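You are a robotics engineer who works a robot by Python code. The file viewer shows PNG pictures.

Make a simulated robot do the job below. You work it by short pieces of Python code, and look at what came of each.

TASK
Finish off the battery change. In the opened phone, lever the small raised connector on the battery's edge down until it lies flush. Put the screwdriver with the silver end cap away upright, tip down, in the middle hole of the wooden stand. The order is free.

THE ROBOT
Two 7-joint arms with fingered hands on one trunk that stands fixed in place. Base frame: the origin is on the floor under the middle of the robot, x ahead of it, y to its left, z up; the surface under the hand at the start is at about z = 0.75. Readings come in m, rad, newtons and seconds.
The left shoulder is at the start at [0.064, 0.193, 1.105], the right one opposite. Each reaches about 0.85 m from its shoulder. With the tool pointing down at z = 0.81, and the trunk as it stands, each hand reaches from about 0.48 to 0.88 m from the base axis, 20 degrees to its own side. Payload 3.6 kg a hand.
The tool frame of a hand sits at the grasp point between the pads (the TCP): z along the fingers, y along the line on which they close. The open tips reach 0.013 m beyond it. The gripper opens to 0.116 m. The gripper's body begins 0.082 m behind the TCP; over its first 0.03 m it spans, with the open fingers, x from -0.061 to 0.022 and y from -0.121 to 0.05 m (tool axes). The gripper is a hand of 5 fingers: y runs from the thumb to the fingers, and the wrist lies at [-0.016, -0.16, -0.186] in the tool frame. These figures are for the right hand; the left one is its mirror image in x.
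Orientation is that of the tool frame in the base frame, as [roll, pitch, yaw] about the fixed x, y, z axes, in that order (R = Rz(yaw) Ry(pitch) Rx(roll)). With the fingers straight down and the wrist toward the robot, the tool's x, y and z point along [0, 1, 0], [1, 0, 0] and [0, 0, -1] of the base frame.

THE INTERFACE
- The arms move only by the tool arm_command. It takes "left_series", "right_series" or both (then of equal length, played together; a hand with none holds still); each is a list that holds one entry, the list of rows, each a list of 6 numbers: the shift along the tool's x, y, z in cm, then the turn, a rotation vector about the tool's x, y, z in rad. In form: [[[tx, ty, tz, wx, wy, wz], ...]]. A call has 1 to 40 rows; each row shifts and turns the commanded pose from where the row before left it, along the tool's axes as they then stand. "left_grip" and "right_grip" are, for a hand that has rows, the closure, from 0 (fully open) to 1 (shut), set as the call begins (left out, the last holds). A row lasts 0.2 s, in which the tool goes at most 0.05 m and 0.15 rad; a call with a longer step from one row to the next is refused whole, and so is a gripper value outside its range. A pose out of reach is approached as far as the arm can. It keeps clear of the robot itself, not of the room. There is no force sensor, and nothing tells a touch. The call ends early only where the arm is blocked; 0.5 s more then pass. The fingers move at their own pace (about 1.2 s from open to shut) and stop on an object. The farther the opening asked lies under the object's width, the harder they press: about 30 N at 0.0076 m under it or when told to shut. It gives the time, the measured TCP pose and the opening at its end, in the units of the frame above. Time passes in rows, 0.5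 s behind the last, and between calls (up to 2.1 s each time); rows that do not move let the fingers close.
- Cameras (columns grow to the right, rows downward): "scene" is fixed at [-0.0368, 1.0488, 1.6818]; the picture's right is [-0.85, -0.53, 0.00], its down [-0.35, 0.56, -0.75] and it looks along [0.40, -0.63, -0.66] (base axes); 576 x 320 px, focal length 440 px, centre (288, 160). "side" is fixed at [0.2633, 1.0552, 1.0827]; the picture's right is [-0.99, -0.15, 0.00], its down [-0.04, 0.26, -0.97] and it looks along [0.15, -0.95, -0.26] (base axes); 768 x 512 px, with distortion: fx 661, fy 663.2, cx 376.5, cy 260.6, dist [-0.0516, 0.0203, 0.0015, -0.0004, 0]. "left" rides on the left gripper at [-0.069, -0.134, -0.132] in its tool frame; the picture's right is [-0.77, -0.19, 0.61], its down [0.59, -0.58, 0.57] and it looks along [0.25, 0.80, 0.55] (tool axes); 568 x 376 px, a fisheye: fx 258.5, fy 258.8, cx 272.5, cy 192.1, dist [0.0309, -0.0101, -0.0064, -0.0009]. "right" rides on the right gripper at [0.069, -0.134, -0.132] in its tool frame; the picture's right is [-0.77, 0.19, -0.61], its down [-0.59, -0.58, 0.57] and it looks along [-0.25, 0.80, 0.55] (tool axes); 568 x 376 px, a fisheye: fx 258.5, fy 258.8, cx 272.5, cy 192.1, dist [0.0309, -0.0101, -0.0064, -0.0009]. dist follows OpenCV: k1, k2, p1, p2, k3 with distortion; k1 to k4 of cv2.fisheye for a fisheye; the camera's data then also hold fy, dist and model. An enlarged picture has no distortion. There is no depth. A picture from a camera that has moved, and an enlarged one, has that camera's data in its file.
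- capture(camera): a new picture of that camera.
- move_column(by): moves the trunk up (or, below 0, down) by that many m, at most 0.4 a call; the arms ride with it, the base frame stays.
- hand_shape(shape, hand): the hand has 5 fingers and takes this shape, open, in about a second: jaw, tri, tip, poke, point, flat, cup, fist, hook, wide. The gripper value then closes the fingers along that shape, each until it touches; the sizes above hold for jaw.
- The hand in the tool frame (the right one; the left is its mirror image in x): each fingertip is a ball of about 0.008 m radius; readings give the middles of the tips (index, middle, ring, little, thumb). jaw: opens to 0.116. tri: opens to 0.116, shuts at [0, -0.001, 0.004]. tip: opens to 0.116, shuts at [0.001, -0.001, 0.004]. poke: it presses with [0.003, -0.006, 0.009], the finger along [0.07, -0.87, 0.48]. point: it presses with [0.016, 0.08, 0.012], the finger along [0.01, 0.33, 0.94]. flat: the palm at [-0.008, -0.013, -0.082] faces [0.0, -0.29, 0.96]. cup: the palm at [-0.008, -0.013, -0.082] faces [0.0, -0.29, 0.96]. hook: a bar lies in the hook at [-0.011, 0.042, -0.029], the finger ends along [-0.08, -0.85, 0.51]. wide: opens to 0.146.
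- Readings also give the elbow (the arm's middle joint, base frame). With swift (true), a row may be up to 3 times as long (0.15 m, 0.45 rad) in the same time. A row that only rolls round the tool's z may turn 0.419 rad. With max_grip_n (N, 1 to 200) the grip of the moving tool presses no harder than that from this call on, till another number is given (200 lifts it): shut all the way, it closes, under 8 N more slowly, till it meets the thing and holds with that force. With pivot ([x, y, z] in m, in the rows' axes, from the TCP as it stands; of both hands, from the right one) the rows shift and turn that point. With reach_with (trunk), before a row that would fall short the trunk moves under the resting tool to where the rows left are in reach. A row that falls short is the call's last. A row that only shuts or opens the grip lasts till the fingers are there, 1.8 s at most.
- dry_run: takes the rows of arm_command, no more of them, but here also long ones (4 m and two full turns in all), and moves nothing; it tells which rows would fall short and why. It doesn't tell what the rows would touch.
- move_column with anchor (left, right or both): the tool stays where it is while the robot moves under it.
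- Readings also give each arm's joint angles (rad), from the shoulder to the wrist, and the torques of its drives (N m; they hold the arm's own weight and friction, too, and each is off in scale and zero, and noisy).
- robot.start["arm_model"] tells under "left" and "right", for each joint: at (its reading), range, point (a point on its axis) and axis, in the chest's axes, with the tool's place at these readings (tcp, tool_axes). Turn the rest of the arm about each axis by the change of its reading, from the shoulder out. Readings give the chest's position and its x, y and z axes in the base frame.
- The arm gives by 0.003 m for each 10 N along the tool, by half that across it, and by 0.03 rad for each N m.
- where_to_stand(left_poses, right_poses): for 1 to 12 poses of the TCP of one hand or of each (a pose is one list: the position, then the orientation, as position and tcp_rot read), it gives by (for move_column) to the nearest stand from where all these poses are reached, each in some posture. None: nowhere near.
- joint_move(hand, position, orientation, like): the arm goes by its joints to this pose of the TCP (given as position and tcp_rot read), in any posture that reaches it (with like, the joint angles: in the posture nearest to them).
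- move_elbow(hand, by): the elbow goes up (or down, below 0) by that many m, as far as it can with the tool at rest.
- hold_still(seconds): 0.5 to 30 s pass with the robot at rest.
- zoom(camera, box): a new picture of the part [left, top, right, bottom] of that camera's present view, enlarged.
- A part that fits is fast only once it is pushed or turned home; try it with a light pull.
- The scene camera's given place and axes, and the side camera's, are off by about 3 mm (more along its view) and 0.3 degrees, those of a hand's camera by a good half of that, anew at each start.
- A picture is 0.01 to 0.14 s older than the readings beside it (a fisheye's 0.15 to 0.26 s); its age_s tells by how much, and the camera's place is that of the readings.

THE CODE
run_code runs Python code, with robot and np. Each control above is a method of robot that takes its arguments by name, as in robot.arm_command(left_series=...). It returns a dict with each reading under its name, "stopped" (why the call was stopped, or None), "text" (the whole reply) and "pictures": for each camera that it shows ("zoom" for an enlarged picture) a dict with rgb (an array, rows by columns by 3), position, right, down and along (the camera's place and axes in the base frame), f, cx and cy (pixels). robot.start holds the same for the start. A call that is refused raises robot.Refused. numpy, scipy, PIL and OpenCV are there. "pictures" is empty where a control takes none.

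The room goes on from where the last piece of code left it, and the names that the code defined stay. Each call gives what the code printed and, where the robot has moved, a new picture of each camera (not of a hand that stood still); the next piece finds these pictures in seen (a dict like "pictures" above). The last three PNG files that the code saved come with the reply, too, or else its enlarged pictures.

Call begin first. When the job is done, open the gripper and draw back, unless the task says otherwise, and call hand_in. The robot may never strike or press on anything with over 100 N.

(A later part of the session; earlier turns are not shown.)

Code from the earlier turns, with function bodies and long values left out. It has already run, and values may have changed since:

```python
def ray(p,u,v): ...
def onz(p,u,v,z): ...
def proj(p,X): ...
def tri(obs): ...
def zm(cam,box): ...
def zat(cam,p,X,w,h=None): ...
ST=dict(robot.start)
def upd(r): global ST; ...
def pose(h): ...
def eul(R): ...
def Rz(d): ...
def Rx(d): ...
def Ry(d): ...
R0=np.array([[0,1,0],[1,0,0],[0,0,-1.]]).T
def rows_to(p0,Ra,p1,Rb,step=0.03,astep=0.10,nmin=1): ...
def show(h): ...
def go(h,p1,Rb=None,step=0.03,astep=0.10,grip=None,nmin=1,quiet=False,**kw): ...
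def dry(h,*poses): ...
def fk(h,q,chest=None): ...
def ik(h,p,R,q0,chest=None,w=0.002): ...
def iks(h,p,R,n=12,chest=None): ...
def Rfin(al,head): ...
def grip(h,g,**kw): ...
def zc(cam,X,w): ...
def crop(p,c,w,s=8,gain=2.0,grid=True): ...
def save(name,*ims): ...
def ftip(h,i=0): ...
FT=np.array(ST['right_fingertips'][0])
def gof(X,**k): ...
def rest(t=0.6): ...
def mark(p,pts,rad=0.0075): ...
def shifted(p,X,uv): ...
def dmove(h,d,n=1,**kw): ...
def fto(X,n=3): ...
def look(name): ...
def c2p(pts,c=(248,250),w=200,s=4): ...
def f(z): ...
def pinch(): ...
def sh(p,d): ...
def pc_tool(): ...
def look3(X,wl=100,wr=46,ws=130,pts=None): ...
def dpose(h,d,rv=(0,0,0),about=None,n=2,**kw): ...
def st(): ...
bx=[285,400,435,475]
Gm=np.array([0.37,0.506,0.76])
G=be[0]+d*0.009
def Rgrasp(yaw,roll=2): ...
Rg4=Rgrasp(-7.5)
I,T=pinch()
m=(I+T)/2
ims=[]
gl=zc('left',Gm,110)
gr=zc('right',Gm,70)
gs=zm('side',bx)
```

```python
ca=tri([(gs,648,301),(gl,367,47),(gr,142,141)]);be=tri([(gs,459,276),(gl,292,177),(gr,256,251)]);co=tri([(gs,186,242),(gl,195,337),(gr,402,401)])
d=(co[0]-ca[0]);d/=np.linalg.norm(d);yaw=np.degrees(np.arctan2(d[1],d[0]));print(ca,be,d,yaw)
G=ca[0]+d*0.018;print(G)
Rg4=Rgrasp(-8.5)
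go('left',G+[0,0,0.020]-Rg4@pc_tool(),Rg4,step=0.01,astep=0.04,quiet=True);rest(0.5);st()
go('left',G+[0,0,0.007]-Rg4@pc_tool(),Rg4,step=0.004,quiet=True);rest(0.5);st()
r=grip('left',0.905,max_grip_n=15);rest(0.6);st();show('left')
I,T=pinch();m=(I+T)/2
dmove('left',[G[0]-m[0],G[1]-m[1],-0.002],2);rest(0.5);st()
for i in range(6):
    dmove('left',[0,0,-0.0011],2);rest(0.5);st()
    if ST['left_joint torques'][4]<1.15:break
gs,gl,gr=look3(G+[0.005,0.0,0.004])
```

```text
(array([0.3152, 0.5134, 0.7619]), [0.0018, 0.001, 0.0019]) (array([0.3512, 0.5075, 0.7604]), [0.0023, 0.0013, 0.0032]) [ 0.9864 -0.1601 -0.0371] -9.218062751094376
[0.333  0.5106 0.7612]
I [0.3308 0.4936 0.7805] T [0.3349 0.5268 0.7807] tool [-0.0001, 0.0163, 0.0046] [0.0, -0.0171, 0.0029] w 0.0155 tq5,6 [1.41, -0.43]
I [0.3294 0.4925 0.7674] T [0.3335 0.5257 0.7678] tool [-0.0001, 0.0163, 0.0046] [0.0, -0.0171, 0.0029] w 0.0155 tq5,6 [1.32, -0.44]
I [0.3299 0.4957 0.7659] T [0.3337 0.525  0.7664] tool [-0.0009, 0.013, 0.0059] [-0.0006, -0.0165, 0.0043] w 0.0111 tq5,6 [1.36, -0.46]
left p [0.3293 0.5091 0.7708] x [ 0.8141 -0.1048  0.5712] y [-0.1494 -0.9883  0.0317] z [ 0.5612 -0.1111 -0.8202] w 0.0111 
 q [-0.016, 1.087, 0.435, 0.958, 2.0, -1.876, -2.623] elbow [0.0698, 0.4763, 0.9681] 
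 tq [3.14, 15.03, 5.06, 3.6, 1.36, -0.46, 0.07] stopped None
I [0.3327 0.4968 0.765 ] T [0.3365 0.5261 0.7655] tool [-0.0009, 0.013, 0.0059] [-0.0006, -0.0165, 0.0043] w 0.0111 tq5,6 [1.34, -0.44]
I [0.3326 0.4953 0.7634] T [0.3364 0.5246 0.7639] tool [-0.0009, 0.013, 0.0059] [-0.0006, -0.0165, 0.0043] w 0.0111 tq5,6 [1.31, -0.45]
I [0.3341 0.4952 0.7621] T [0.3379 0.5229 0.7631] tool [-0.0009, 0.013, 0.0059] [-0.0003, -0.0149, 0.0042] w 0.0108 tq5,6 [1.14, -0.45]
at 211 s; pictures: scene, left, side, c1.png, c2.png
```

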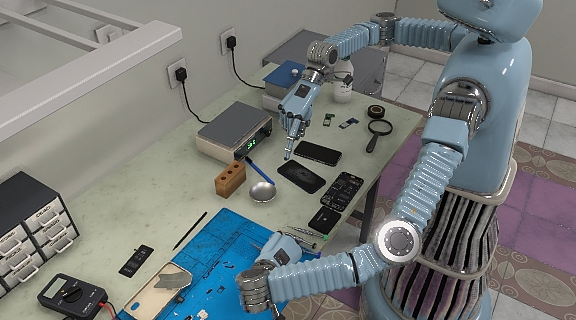

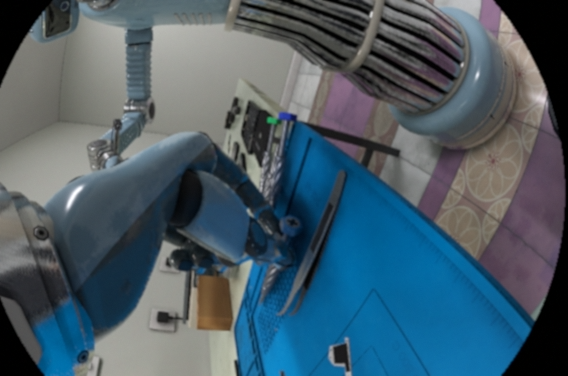

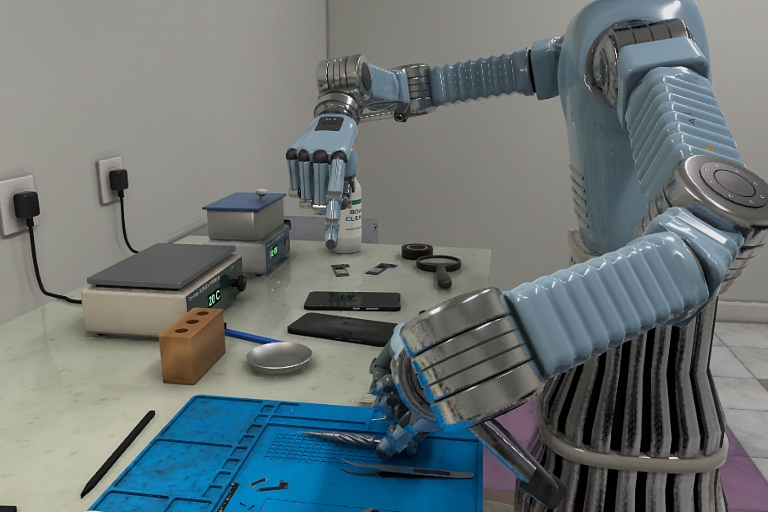

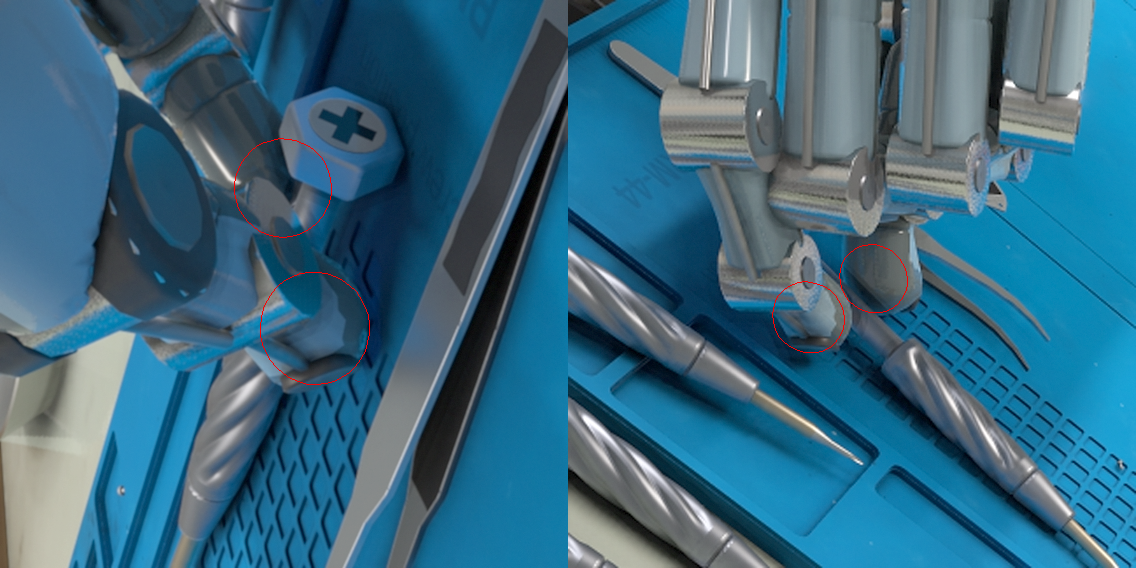

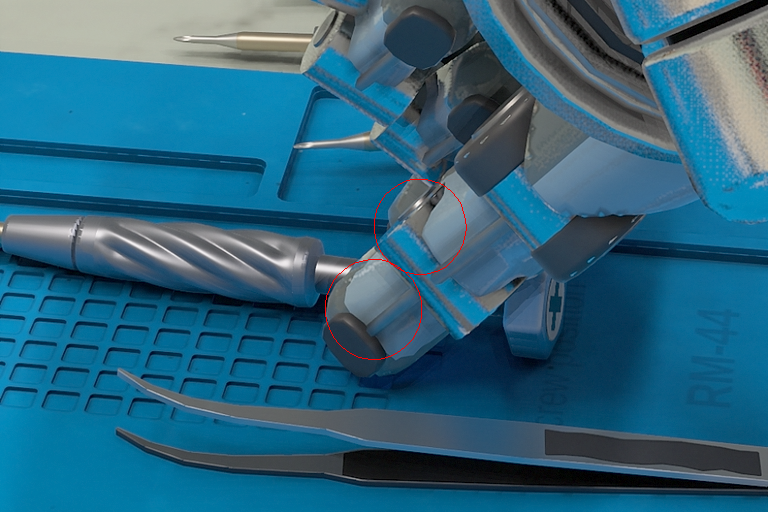

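```python
dmove('left',[-0.001,0,-0.001],2);rest(0.5);st()
r=grip('left',1.0,max_grip_n=15);st()
rest(0.8);st()
ims=[zm('side',bx)['rgb'][180:360]]
dmove('left',[0,0,0.003],3);st()
dmove('left',[0,0,0.005],3);st()
for t in (0.5,3,4,4):
    rest(t);print(ST['clock'],end=' ');st();ims.append(zm('side',bx)['rgb'][180:360])
save('c1.png',np.vstack(ims))
```

```text
I [0.3314 0.4952 0.7624] T [0.3357 0.5227 0.7636] tool [-0.0009, 0.013, 0.0059] [0.0004, -0.0148, 0.0042] w 0.0109 tq5,6 [0.65, -0.13]
I [0.3305 0.5037 0.7627] T [0.3349 0.5203 0.7626] tool [-0.0025, 0.0052, 0.0045] [-0.0007, -0.0118, 0.0052] w 0.0 tq5,6 [0.62, -0.42]
I [0.3308 0.5049 0.7638] T [0.3337 0.5181 0.7661] tool [-0.0025, 0.0046, 0.0048] [-0.0002, -0.0088, 0.0031] w 0.0 tq5,6 [0.15, -0.32]
I [0.332  0.5055 0.765 ] T [0.3348 0.52   0.7657] tool [-0.0021, 0.0047, 0.005] [-0.001, -0.01, 0.0044] w 0.0 tq5,6 [0.68, -0.34]
I [0.3321 0.5065 0.768 ] T [0.3325 0.5174 0.7684] tool [-0.0022, 0.0028, 0.0044] [-0.0028, -0.0081, 0.0031] w 0.0 tq5,6 [1.33, -0.49]
217.2 I [0.331  0.507  0.7684] T [0.3315 0.5162 0.7692] tool [-0.003, 0.0024, 0.0036] [-0.0031, -0.0067, 0.0022] w 0.0 tq5,6 [1.17, -0.43]
220.3 I [0.3316 0.5121 0.7673] T [0.3365 0.5217 0.7707] tool [-0.0036, -0.0028, 0.0045] [0.0013, -0.0129, 0.0033] w 0.0021 tq5,6 [1.24, -0.29]
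224.8 I [0.3311 0.5134 0.7682] T [0.3362 0.5227 0.7701] tool [-0.0037, -0.0039, 0.0031] [0.0005, -0.0138, 0.0034] w 0.0007 tq5,6 [1.17, -0.4]
228.8 I [0.3311 0.5134 0.7682] T [0.3362 0.5227 0.7701] tool [-0.0037, -0.0039, 0.0031] [0.0005, -0.0138, 0.0034] w 0.0007 tq5,6 [1.12, -0.45]
at 229 s; pictures: scene, left, side, c1.png
```

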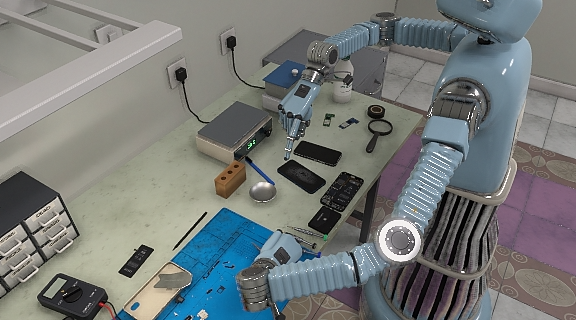

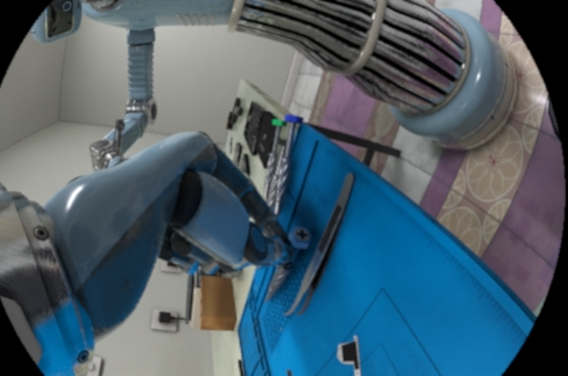

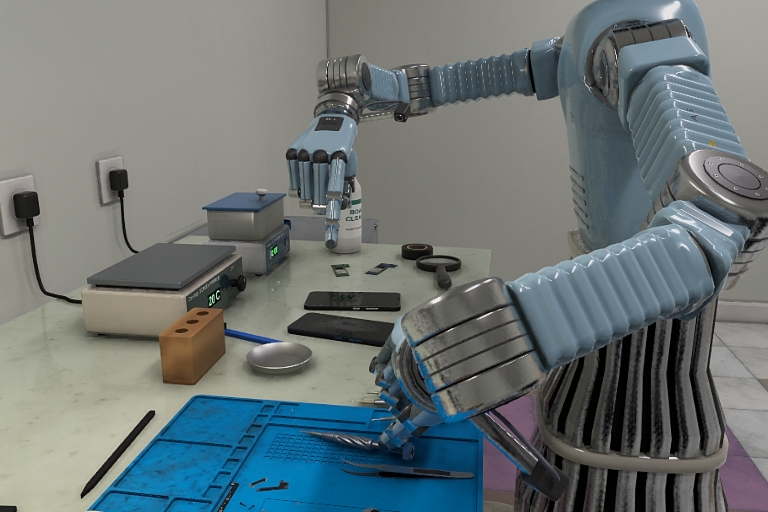

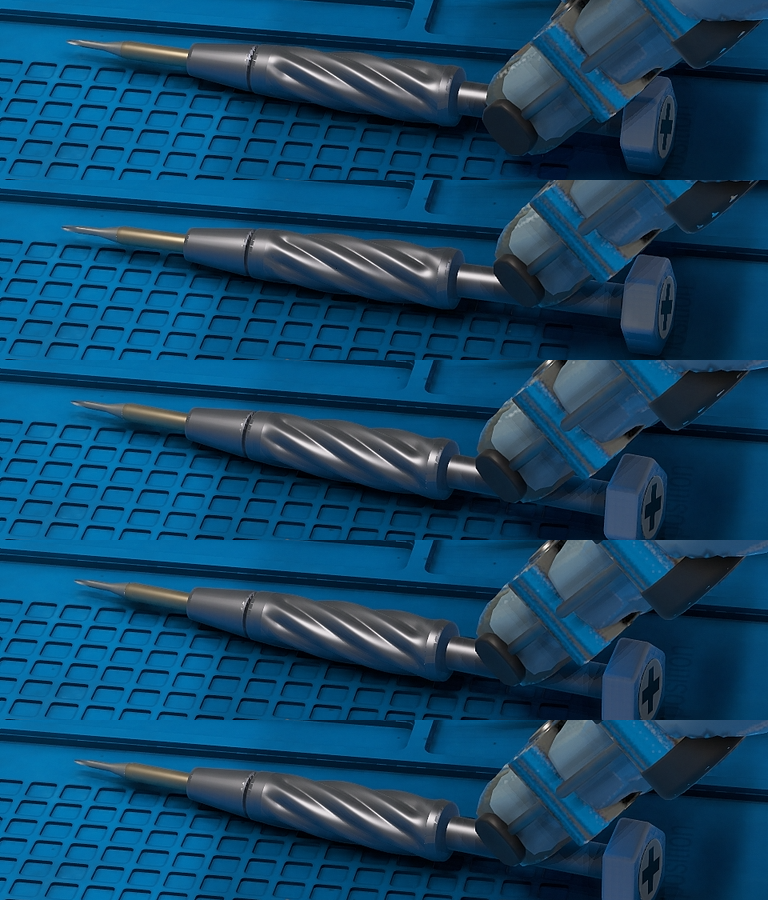

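```python
dmove('left',[0,0,0.006],3)
r=grip('left',0.86);rest(0.6)
dmove('left',[0.0,0.0,0.035],3);rest(0.8)
gl=zc('left',Gm,120);gr=zc('right',Gm,70);gs=zm('side',bx)
save('c1.png',mark(gl,[]),mark(gr,[]));save('c2.png',mark(gs,[]))
```

```text
at 233 s; pictures: scene, left, side, c1.png, c2.png
```

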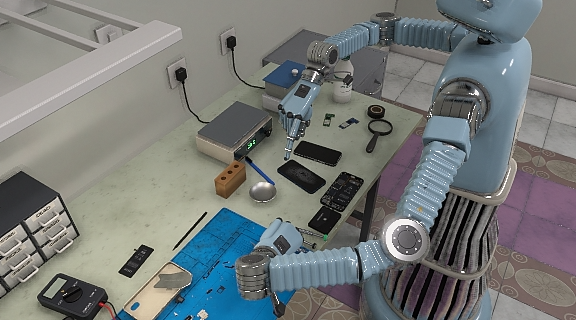

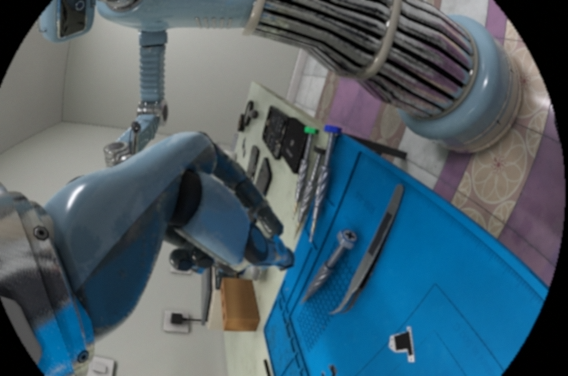

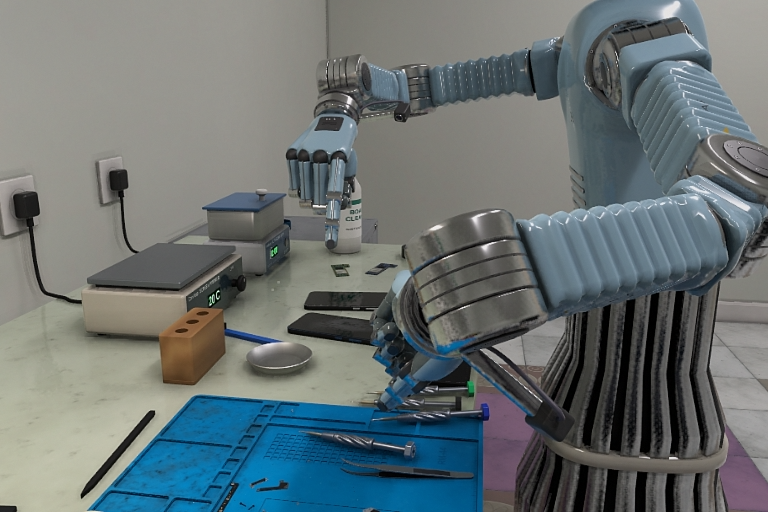

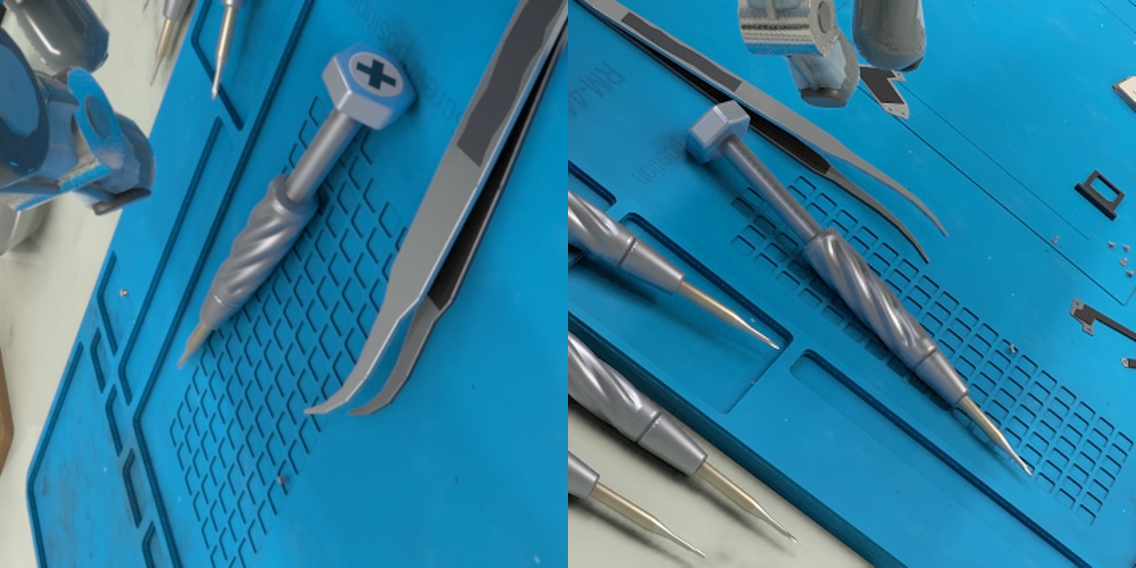

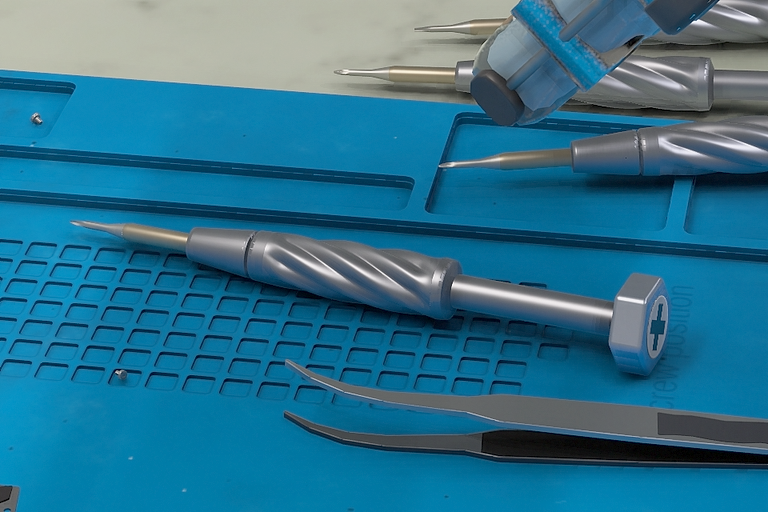

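```python
ca=tri([(gs,640,324),(gl,369,84),(gr,150,131)]);be=tri([(gs,452,290),(gl,296,193),(gr,254,246)]);co=tri([(gs,190,245),(gl,209,320),(gr,392,399)])
d=(co[0]-ca[0]);d/=np.linalg.norm(d);yaw=np.degrees(np.arctan2(d[1],d[0]));print(ca,be,d,yaw)
G=ca[0]+d*0.020;print(G)
Rg4=Rgrasp(-5)
go('left',G+[0,0,0.020]-Rg4@pc_tool(),Rg4,step=0.01,astep=0.04,quiet=True);rest(0.5);st()
go('left',G+[0,0,0.005]-Rg4@pc_tool(),Rg4,step=0.004,quiet=True);rest(0.5);st()
r=grip('left',0.92);rest(0.6);st()
dmove('left',[0,-0.008,0],6);rest(0.5);st()
dmove('left',[0,-0.007,0],6);rest(0.6);st()
gs,gl,gr=look3(np.array([0.36,0.507,0.762]),wl=130,wr=70,ws=170)
```

```text
(array([0.3152, 0.521 , 0.7616]), [0.0012, 0.002, 0.0027]) (array([0.3513, 0.5114, 0.7598]), [0.0017, 0.002, 0.0033]) [ 0.9695 -0.2419 -0.0403] -14.011524484269795
[0.3346 0.5161 0.7608]
I [0.3342 0.4988 0.7811] T [0.3362 0.5326 0.7808] tool [0.0001, 0.0167, 0.0052] [-0.0001, -0.0172, 0.0039] w 0.0153 tq5,6 [1.43, -0.38]
I [0.3344 0.4993 0.7659] T [0.3364 0.5331 0.7656] tool [0.0001, 0.0167, 0.0052] [-0.0001, -0.0172, 0.0039] w 0.0153 tq5,6 [1.37, -0.43]
I [0.3342 0.5041 0.7654] T [0.3352 0.5306 0.7653] tool [-0.0006, 0.0119, 0.0052] [-0.0012, -0.0146, 0.0037] w 0.0101 tq5,6 [1.34, -0.4]
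I [0.3346 0.4965 0.7669] T [0.3356 0.523  0.7667] tool [-0.0006, 0.0119, 0.0052] [-0.0012, -0.0146, 0.0037] w 0.0101 tq5,6 [1.37, -0.3]
I [0.334  0.4887 0.7656] T [0.335  0.5152 0.7655] tool [-0.0006, 0.0119, 0.0052] [-0.0012, -0.0146, 0.0037] w 0.0101 tq5,6 [1.37, -0.41]
at 243 s; pictures: scene, left, side, c1.png, c2.png
```

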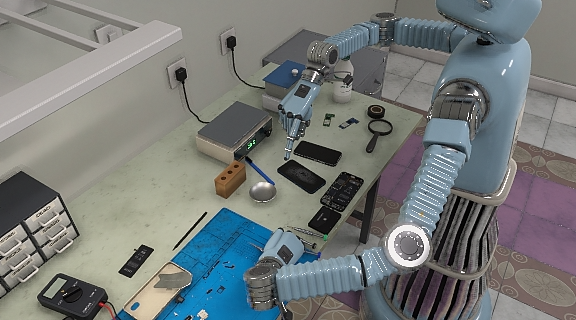

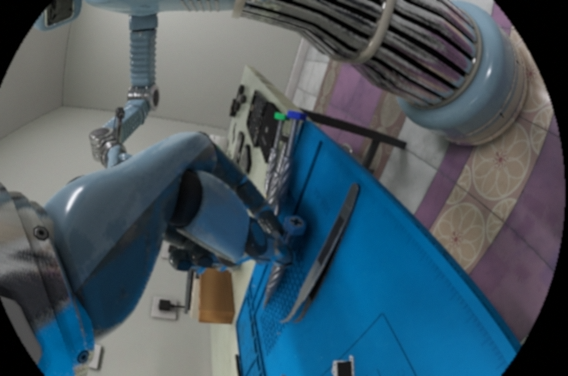

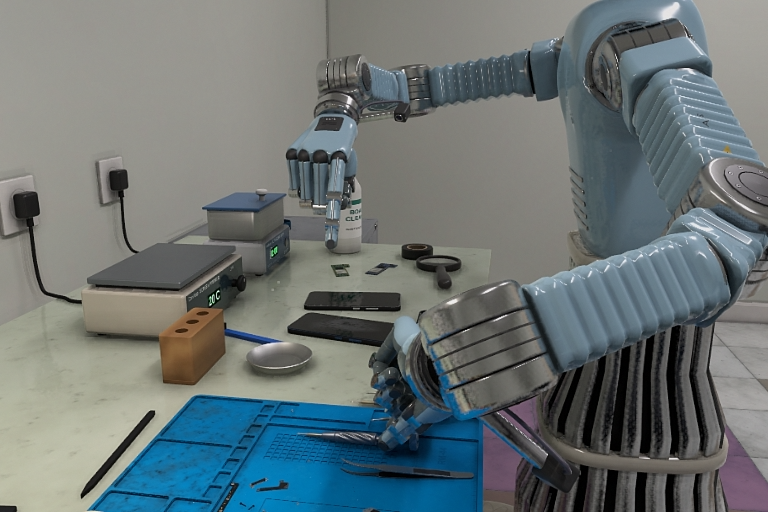

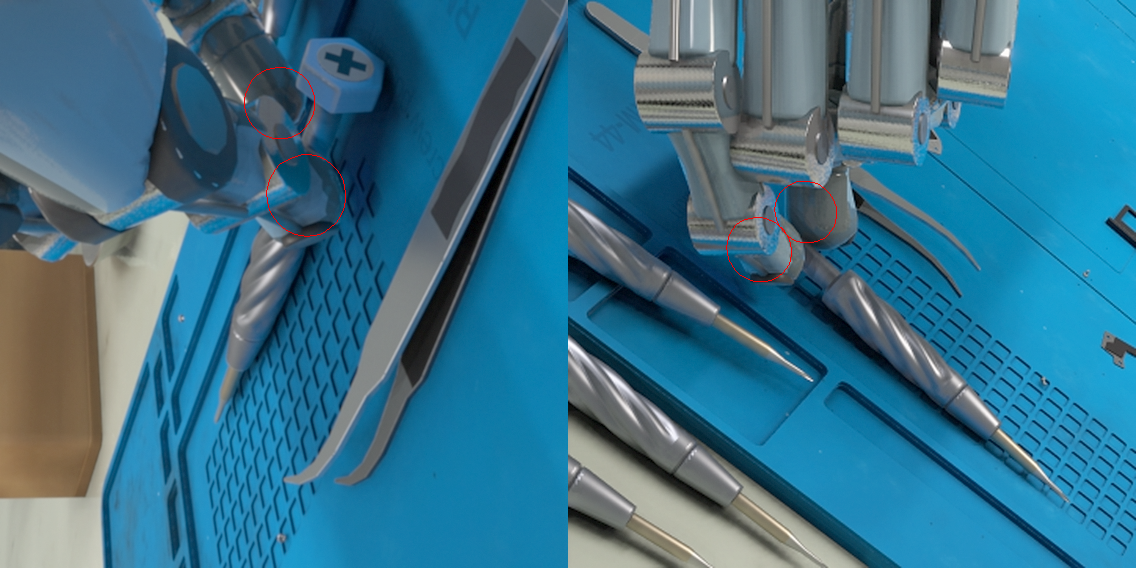

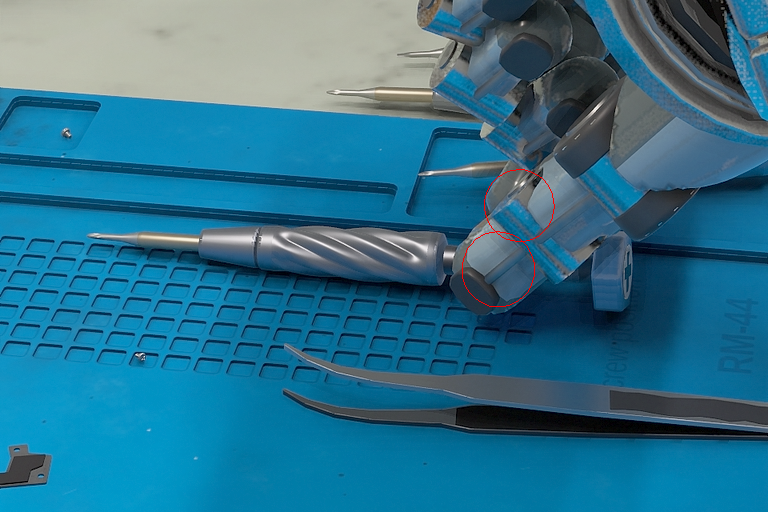

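```python
dmove('left',[0,0.002,0],2)
dmove('left',[0,0,0.010],3)
r=grip('left',0.86);rest(0.4)
dmove('left',[0.01,0.0,0.035],3);rest(0.8)
gl=zc('left',Gm,120);gr=zc('right',Gm,70);gs=zm('side',bx)
save('c1.png',mark(gl,[]),mark(gr,[]));save('c2.png',mark(gs,[]))
FT=np.array(ST['right_fingertips'][0]);print(ST['right_fingertips'])
for yw in (70,80,90):
  for pit in (0,10):
    R=Rz(yw)@Ry(-pit)@R0
    p=np.array([0.415,0.50,0.763])-R@FT
    q,e=ik('right',p,R,np.array(ST['right_joint angles']));print(yw,pit,q,round(e,4),fk('right',q)[2][3])
```

```text
Traceback (most recent call last):
  File "code61", line 4, in <module>
    r=grip('left',0.86);rest(0.4)
                        ~~~~^^^^^
  File "code20", line 2, in rest
    def rest(t=0.6): return upd(robot.hold_still(seconds=t))
                                ~~~~~~~~~~~~~~~~^^^^^^^^^^^
Refused: 0.4 is not a number from 0.5 to 30
at 245 s; pictures: scene, left, side
```

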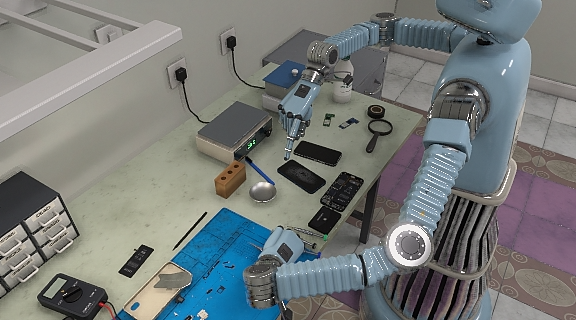

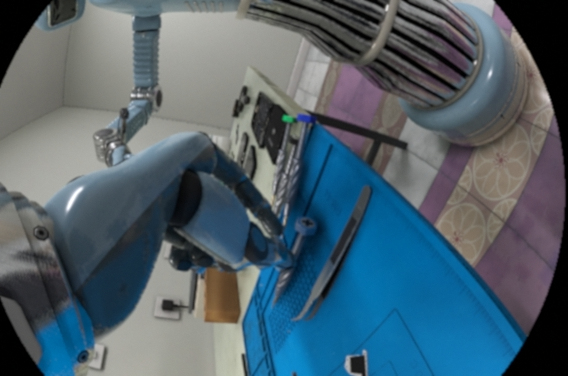

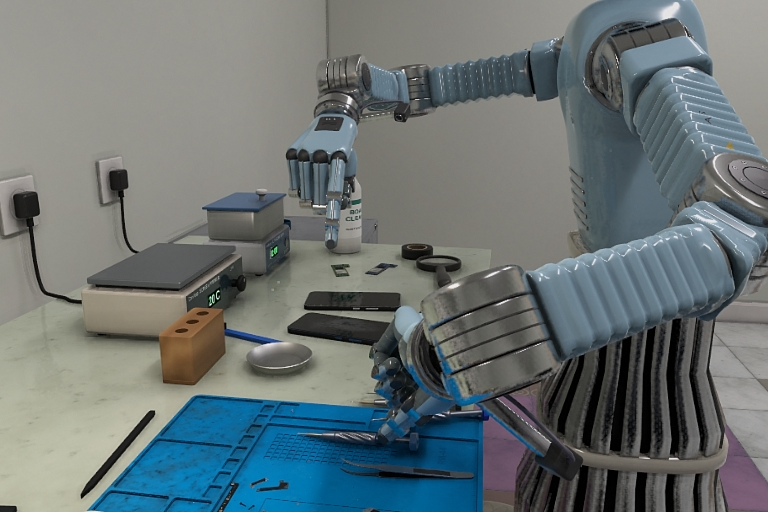

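```python
dmove('left',[0.01,0.0,0.035],3);rest(0.8)
gl=zc('left',Gm,120);gr=zc('right',Gm,70);gs=zm('side',bx)
save('c1.png',mark(gl,[]),mark(gr,[]));save('c2.png',mark(gs,[]))
FT=np.array(ST['right_fingertips'][0]);print(ST['right_fingertips'])
for yw in (70,80,90):
  for pit in (0,10):
    R=Rz(yw)@Ry(-pit)@R0
    p=np.array([0.415,0.50,0.763])-R@FT
    q,e=ik('right',p,R,np.array(ST['right_joint angles']));print(yw,pit,q,round(e,4),fk('right',q)[2][3])
```

```text
[[0.0145, 0.077, 0.0054], [-0.0098, -0.027, -0.0533], [-0.0258, -0.0311, -0.0602], [-0.0382, -0.032, -0.0658], [0.0178, 0.03, -0.0363]]
70 0 [ 1.4016 -0.2574 -1.2769  1.0109  0.7566 -0.7152  0.4607] 0.0001 [ 0.3218 -0.0179  0.988 ]
70 10 [ 1.105  -0.2448 -1.1432  1.1061  0.4471 -0.6267  0.3607] 0.0001 [ 0.2925 -0.0441  0.9217]
80 0 [ 1.4948 -0.2477 -1.3326  0.8568  1.2258 -0.5739  0.0102] 0.0 [ 0.3293 -0.013   1.01  ]
80 10 [ 1.2968 -0.1935 -1.271   0.9582  1.0294 -0.4304 -0.0139] 0.0 [ 0.3236 -0.0427  0.9628]
90 0 [ 1.5047 -0.3636 -1.1507  0.5185  1.6146 -0.6748 -0.6867] 0.0002 [0.308  0.015  1.0144]
90 10 [ 1.3261 -0.291  -1.1028  0.6513  1.6364 -0.5502 -0.851 ] 0.0002 [ 0.3117 -0.0157  0.9739]
at 247 s; pictures: scene, left, side, c1.png, c2.png
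```

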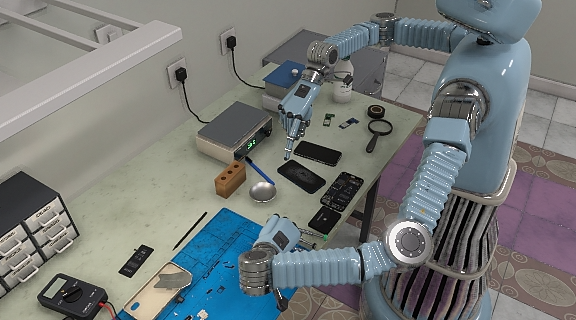

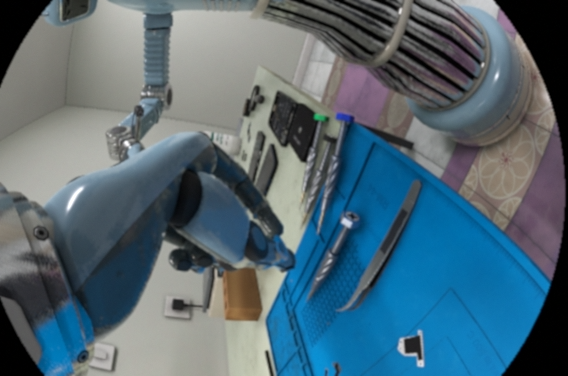

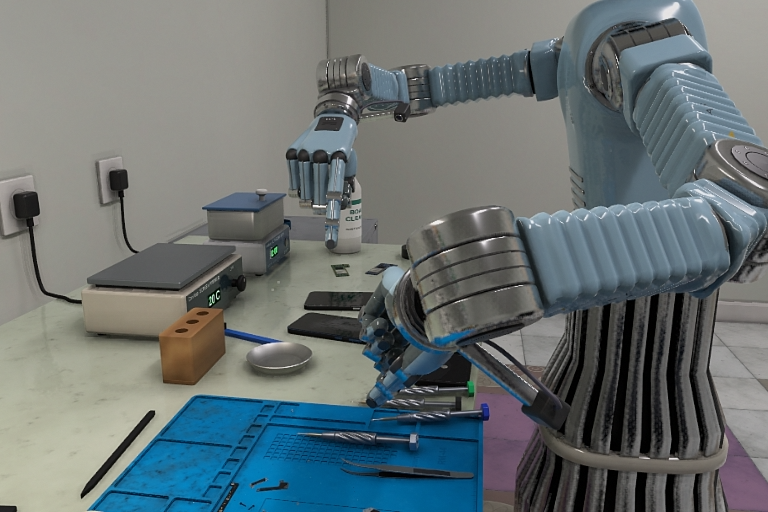

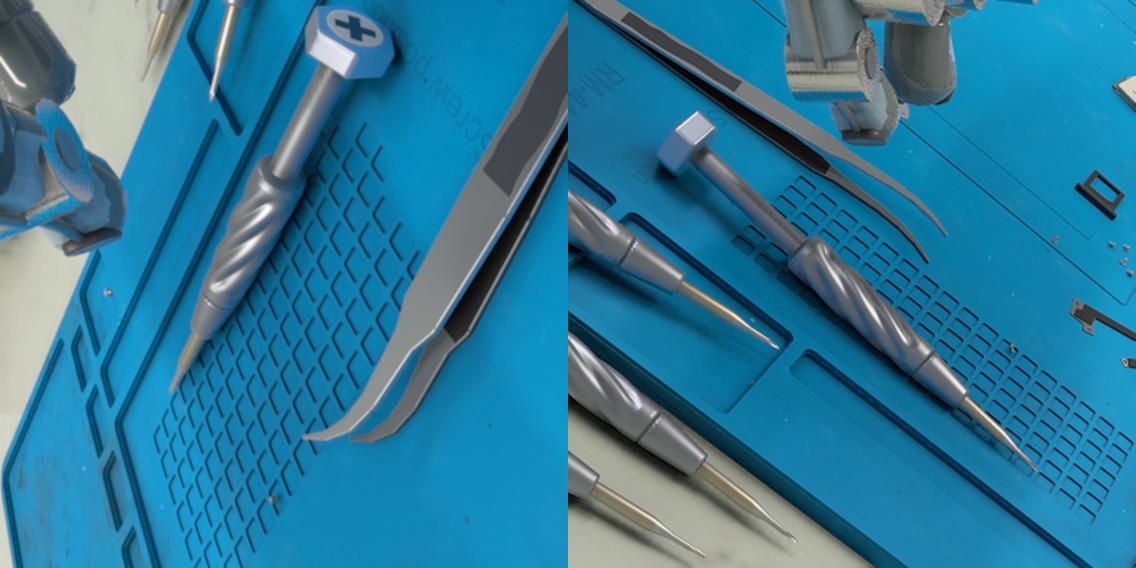

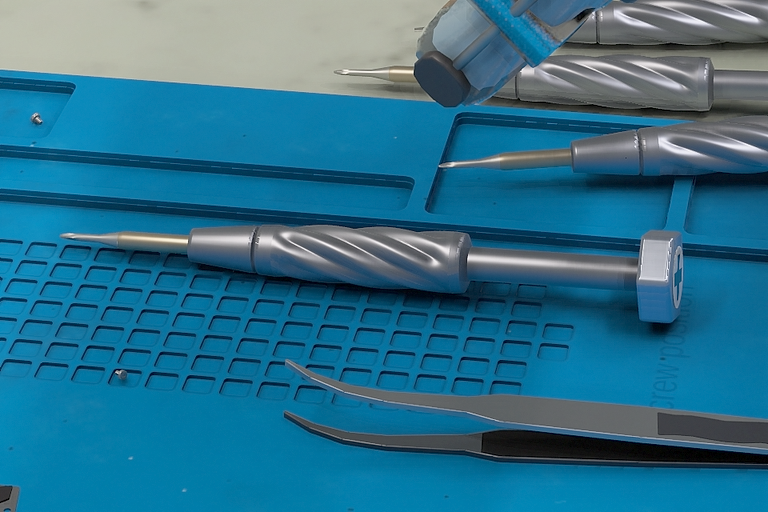

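```python
ca=tri([(gs,660,277),(gl,350,44),(gr,120,143)]);be=tri([(gs,467,263),(gl,281,168),(gr,238,254)]);co=tri([(gs,190,245),(gl,200,333),(gr,392,399)]);tp=tri([(gs,61,236),(gl,171,391),(gr,469,471)])
d=(co[0]-ca[0]);d/=np.linalg.norm(d);yaw=np.degrees(np.arctan2(d[1],d[0]));print(ca,be,co,tp,d,yaw)
G=be[0]+d*0.008;TP=co[0]+d*0.012;print(G,TP)
Rg4=Rgrasp(yaw,1.5)
go('left',G+[0,0,0.020]-Rg4@pc_tool(),Rg4,step=0.01,astep=0.04,quiet=True);rest(0.5);st()
go('left',G+[0,0,0.006]-Rg4@pc_tool(),Rg4,step=0.004,quiet=True);rest(0.5);st()
Rq=Rz(82)@R0
dry('right',(np.array([0.47,0.42,0.86])-Rq@FT,Rq),(TP+[0.02,0,0.06]-Rq@FT,Rq),(TP+[0,0,0.005]-Rq@FT,Rq))
go('right',np.array([0.47,0.42,0.86])-Rq@FT,Rq)
go('right',TP+[0.02,0,0.05]-Rq@FT,Rq,step=0.02);rest(0.6)
```

```text
(array([0.3139, 0.5076, 0.763 ]), [0.0018, 0.0005, 0.0017]) (array([0.3502, 0.5035, 0.7608]), [0.0022, 0.001, 0.0028]) (array([0.4028, 0.5008, 0.7582]), [0.0015, 0.0011, 0.0008]) (array([0.4284, 0.4982, 0.7564]), [0.0014, 0.0003, 0.0013]) [ 0.9957 -0.0762 -0.0534] -4.37721058622571
[0.3582 0.5029 0.7604] [0.4147 0.4999 0.7575]
I [0.3584 0.4876 0.7797] T [0.3596 0.5206 0.7795] tool [0.0001, 0.016, 0.0052] [-0.0005, -0.017, 0.004] w 0.0146 tq5,6 [1.41, -0.29]
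I [0.3586 0.4839 0.7646] T [0.3598 0.5169 0.7644] tool [0.0001, 0.016, 0.0052] [-0.0005, -0.017, 0.004] w 0.0146 tq5,6 [1.39, -0.3]
every row is in reach
right fingertips at the last pose, as now bent (base frame): [[0.413, 0.498, 0.763], [0.423, 0.392, 0.821], [0.439, 0.385, 0.828], [0.45, 0.383, 0.834], [0.404, 0.452, 0.805]]
right p [0.4726 0.3419 0.8648] x [-0.9897  0.1431  0.004 ] y [ 0.1431  0.9897 -0.0066] z [-0.0049 -0.006  -1.    ] w 0.0 
 q [1.585, 0.094, -1.227, 1.187, 1.405, -0.735, -0.07] elbow [0.3826, -0.0975, 1.0594] 
 tq [17.09, 1.8, 6.16, 1.89, -0.03, 1.5, -0.21] stopped None
right p [0.4387 0.4205 0.8142] x [-0.9903  0.1391 -0.002 ] y [ 0.1391  0.9903 -0.0016] z [ 0.0018 -0.0019 -1.    ] w 0.0 
 q [1.686, -0.195, -1.438, 0.827, 1.606, -0.536, -0.138] elbow [0.3424, -0.0099, 1.0599] 
 tq [16.4, 2.98, 4.72, 0.47, 0.04, 1.27, -0.24] stopped None
at 255 s; pictures: scene, right, left, side
```

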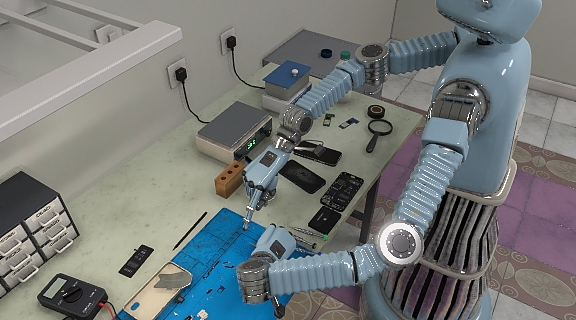

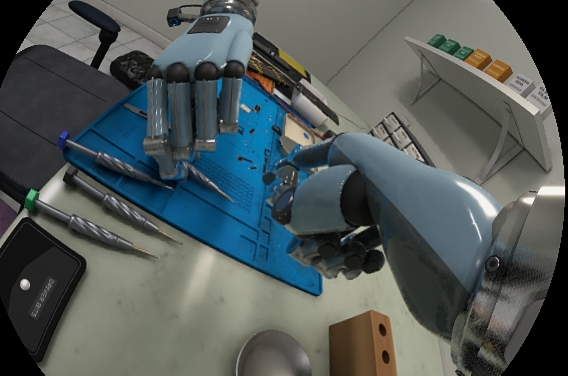

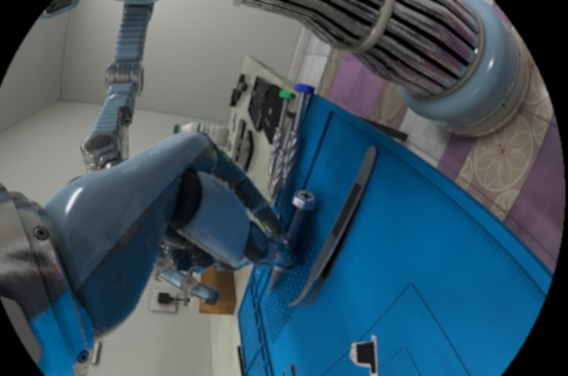

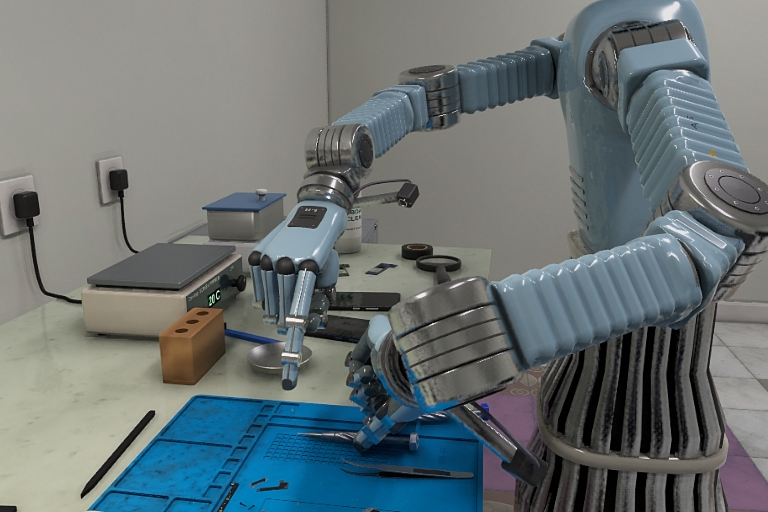

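```python
go('right',TP+[0.002,0,0.020]-Rq@FT,Rq,step=0.01,quiet=True);rest(0.8);X=ftip('right');print(X,ST['right_joint torques']);st()
Gm2=np.array([0.388,0.501,0.765])
def look4():
    X=ftip('right');pts=[X,*pinch()]
    gl=zc('left',Gm2,110);gr=zc('right',Gm2,120);gs=zm('side',bx)
    save('c1.png',mark(gl,pts),mark(gr,pts));save('c2.png',mark(gs,pts));return gs,gl,gr
gs,gl,gr=look4()
```

```text
[0.4164 0.5002 0.7788] [15.44, 2.02, 4.64, 0.89, 0.04, 1.39, -0.22]
I [0.3582 0.4842 0.7645] T [0.3594 0.5172 0.7643] tool [0.0001, 0.016, 0.0052] [-0.0005, -0.017, 0.004] w 0.0146 tq5,6 [1.42, -0.31]
at 257 s; pictures: scene, right, side, c1.png, c2.png
```

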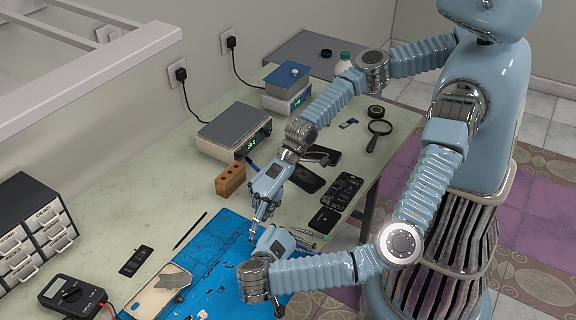

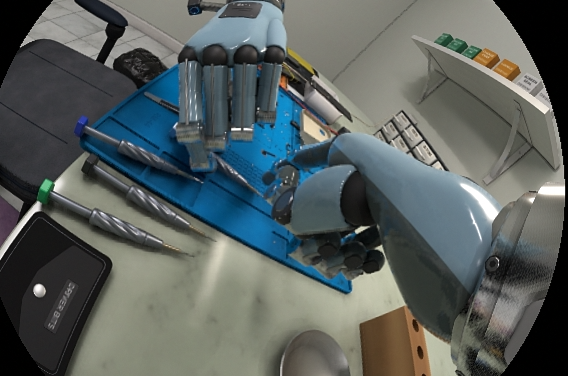

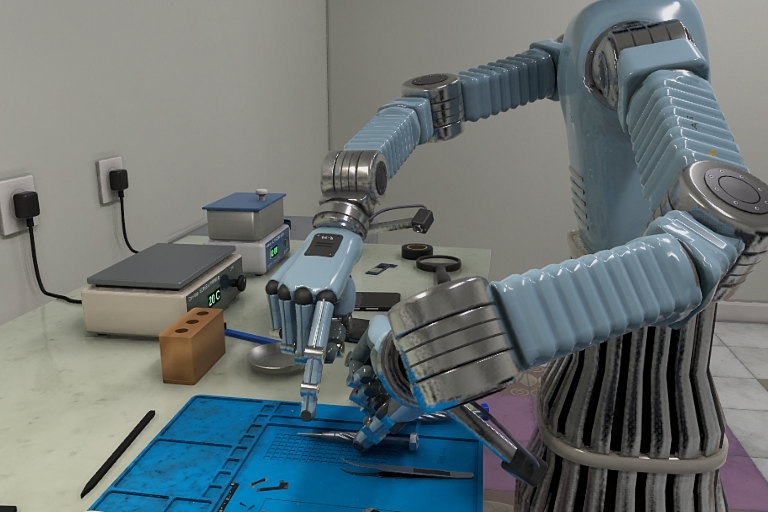

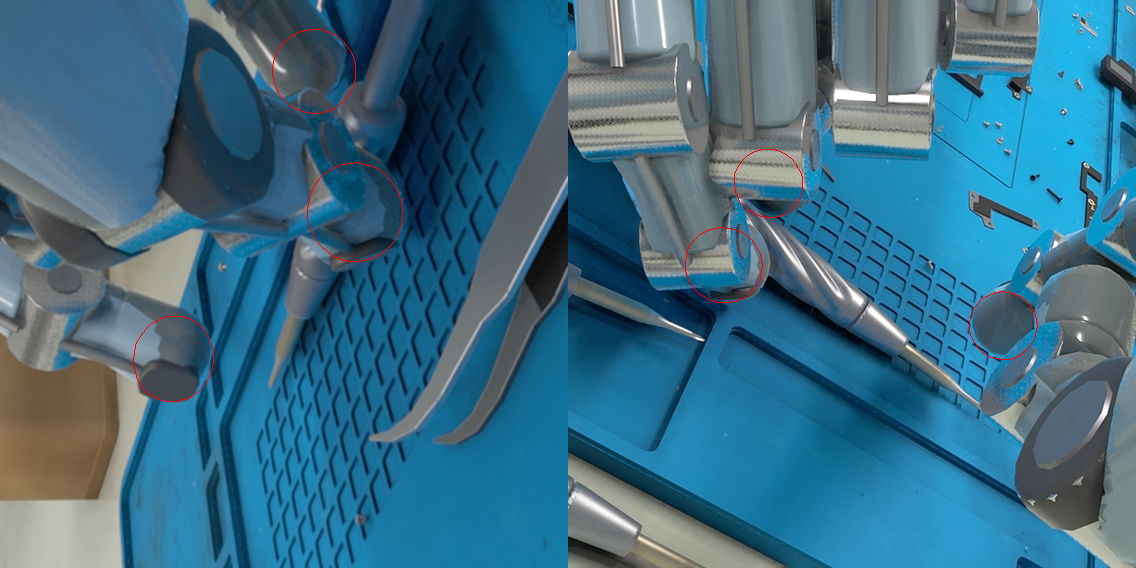

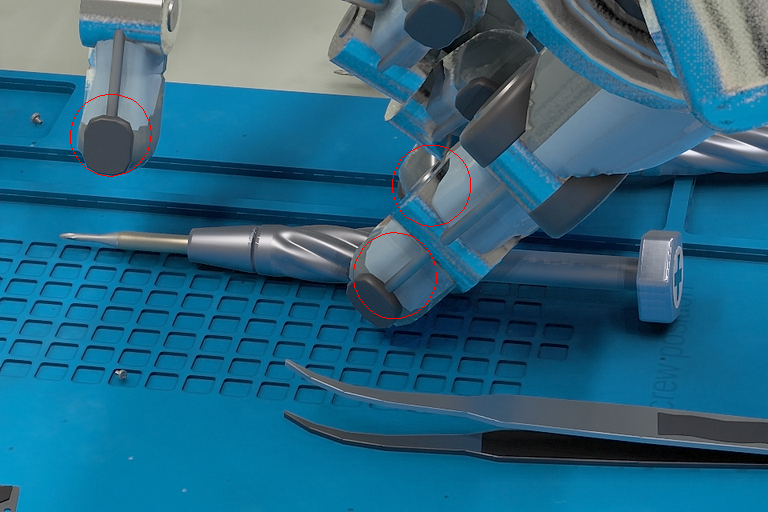

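```python
Xb=tri([(gs,115,134),(gl,173,357),(gr,437,324)]);co=tri([(gs,190,245),(gl,296,311),(gr,333,348)]);tp=tri([(gs,61,236),(gl,271,387),(gr,413,405)])
Ib=tri([(gs,433,187),(gl,303,60),(gr,163,263)]);Tb=tri([(gs,392,282),(gl,352,210),(gr,208,180)])
print(Xb,co,tp,Ib,Tb,sep='\n')
tgt=(co[0]+tp[0])/2;off=tgt-Xb[0];print(off,(Ib[0]+Tb[0])/2)
dmove('right',[off[0],off[1],off[2]+0.011],4);rest(0.5);print(ftip('right'))
ims=[zm('side',bx)['rgb'][150:350]]
for i in range(3):
    dmove('right',[0,0,-0.0015],2);rest(0.5);print(ftip('right'),ST['right_joint torques'][4:]);ims.append(zm('side',bx)['rgb'][150:350])
save('c1.png',np.vstack(ims))
```

```text
(array([0.416 , 0.5002, 0.7791]), [0.0005, 0.0002, 0.0006])
(array([0.4022, 0.5002, 0.7579]), [0.001, 0.0005, 0.0006])
(array([0.4265, 0.4991, 0.7566]), [0.0005, 0.0006, 0.0004])
(array([0.358 , 0.4837, 0.7657]), [0.0016, 0.0016, 0.0012])
(array([0.3597, 0.5182, 0.7646]), [0.001, 0.0011, 0.001])
[-0.0016 -0.0005 -0.0219] [0.3589 0.501  0.7651]
[0.4134 0.5    0.7663]
[0.4148 0.501  0.7668] [0.06, 1.42, -0.23]
[0.4144 0.5013 0.7657] [0.05, 1.29, -0.28]
[0.4146 0.5007 0.7638] [-0.01, 1.28, -0.19]
at 262 s; pictures: scene, right, side, c1.png
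```

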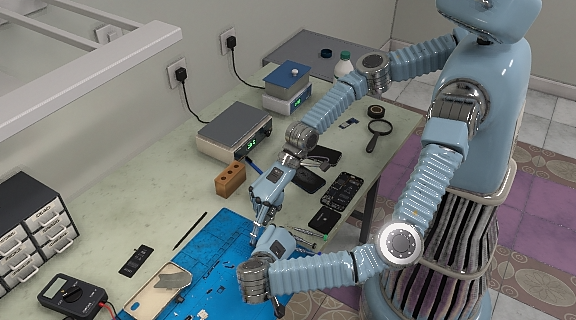

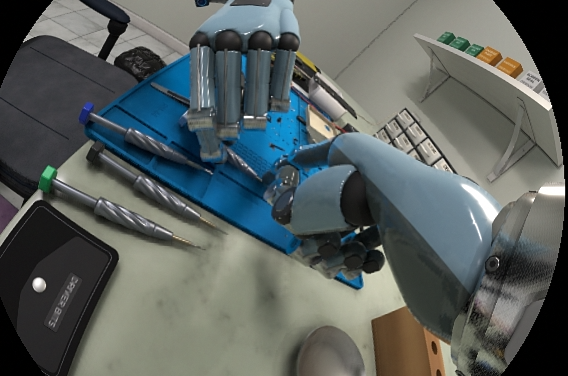

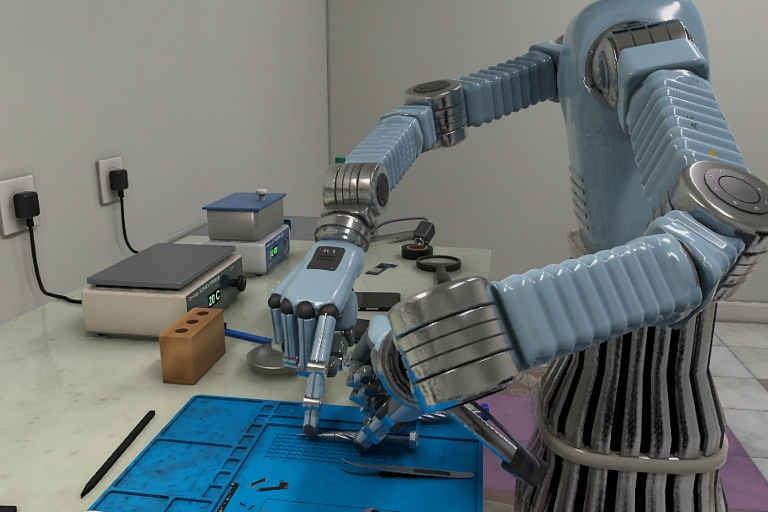

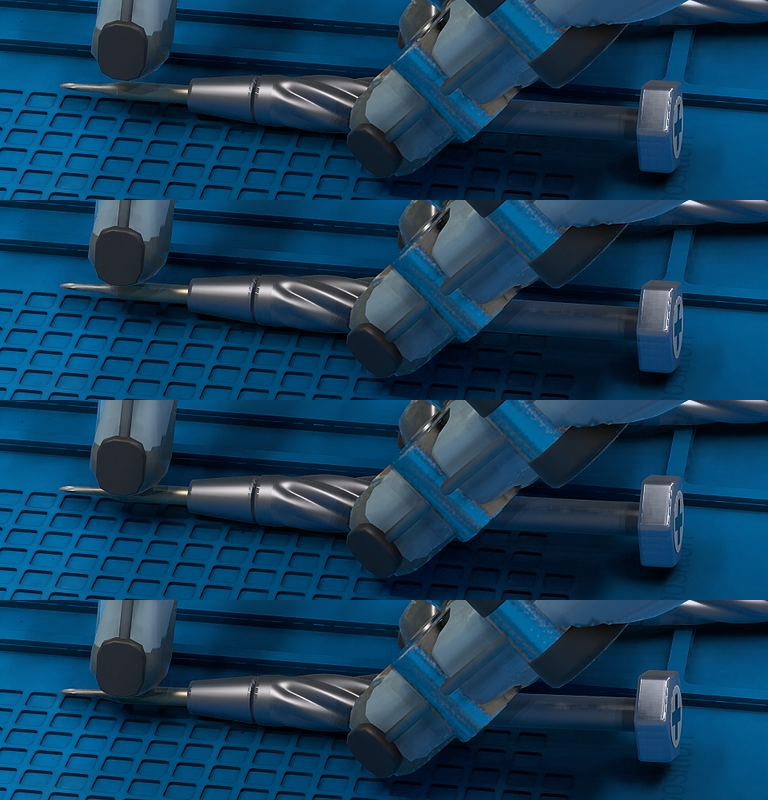

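```python
ims=[]
for i in range(3):
    dmove('right',[0,-0.0002,-0.001],2);rest(0.5);print(ftip('right'),ST['right_joint torques'][4:]);ims.append(zm('side',bx)['rgb'][150:350])
    if ST['right_joint torques'][5]<0.9:break
save('c3.png',np.vstack(ims))
gs,gl,gr=look4()
```

```text
[0.4147 0.5003 0.7627] [0.02, 1.04, -0.25]
[0.4146 0.5013 0.7629] [0.02, 1.12, -0.24]
[0.413  0.5032 0.7637] [-0.04, 1.04, -0.23]
at 266 s; pictures: scene, side, c3.png, c1.png, c2.png
```

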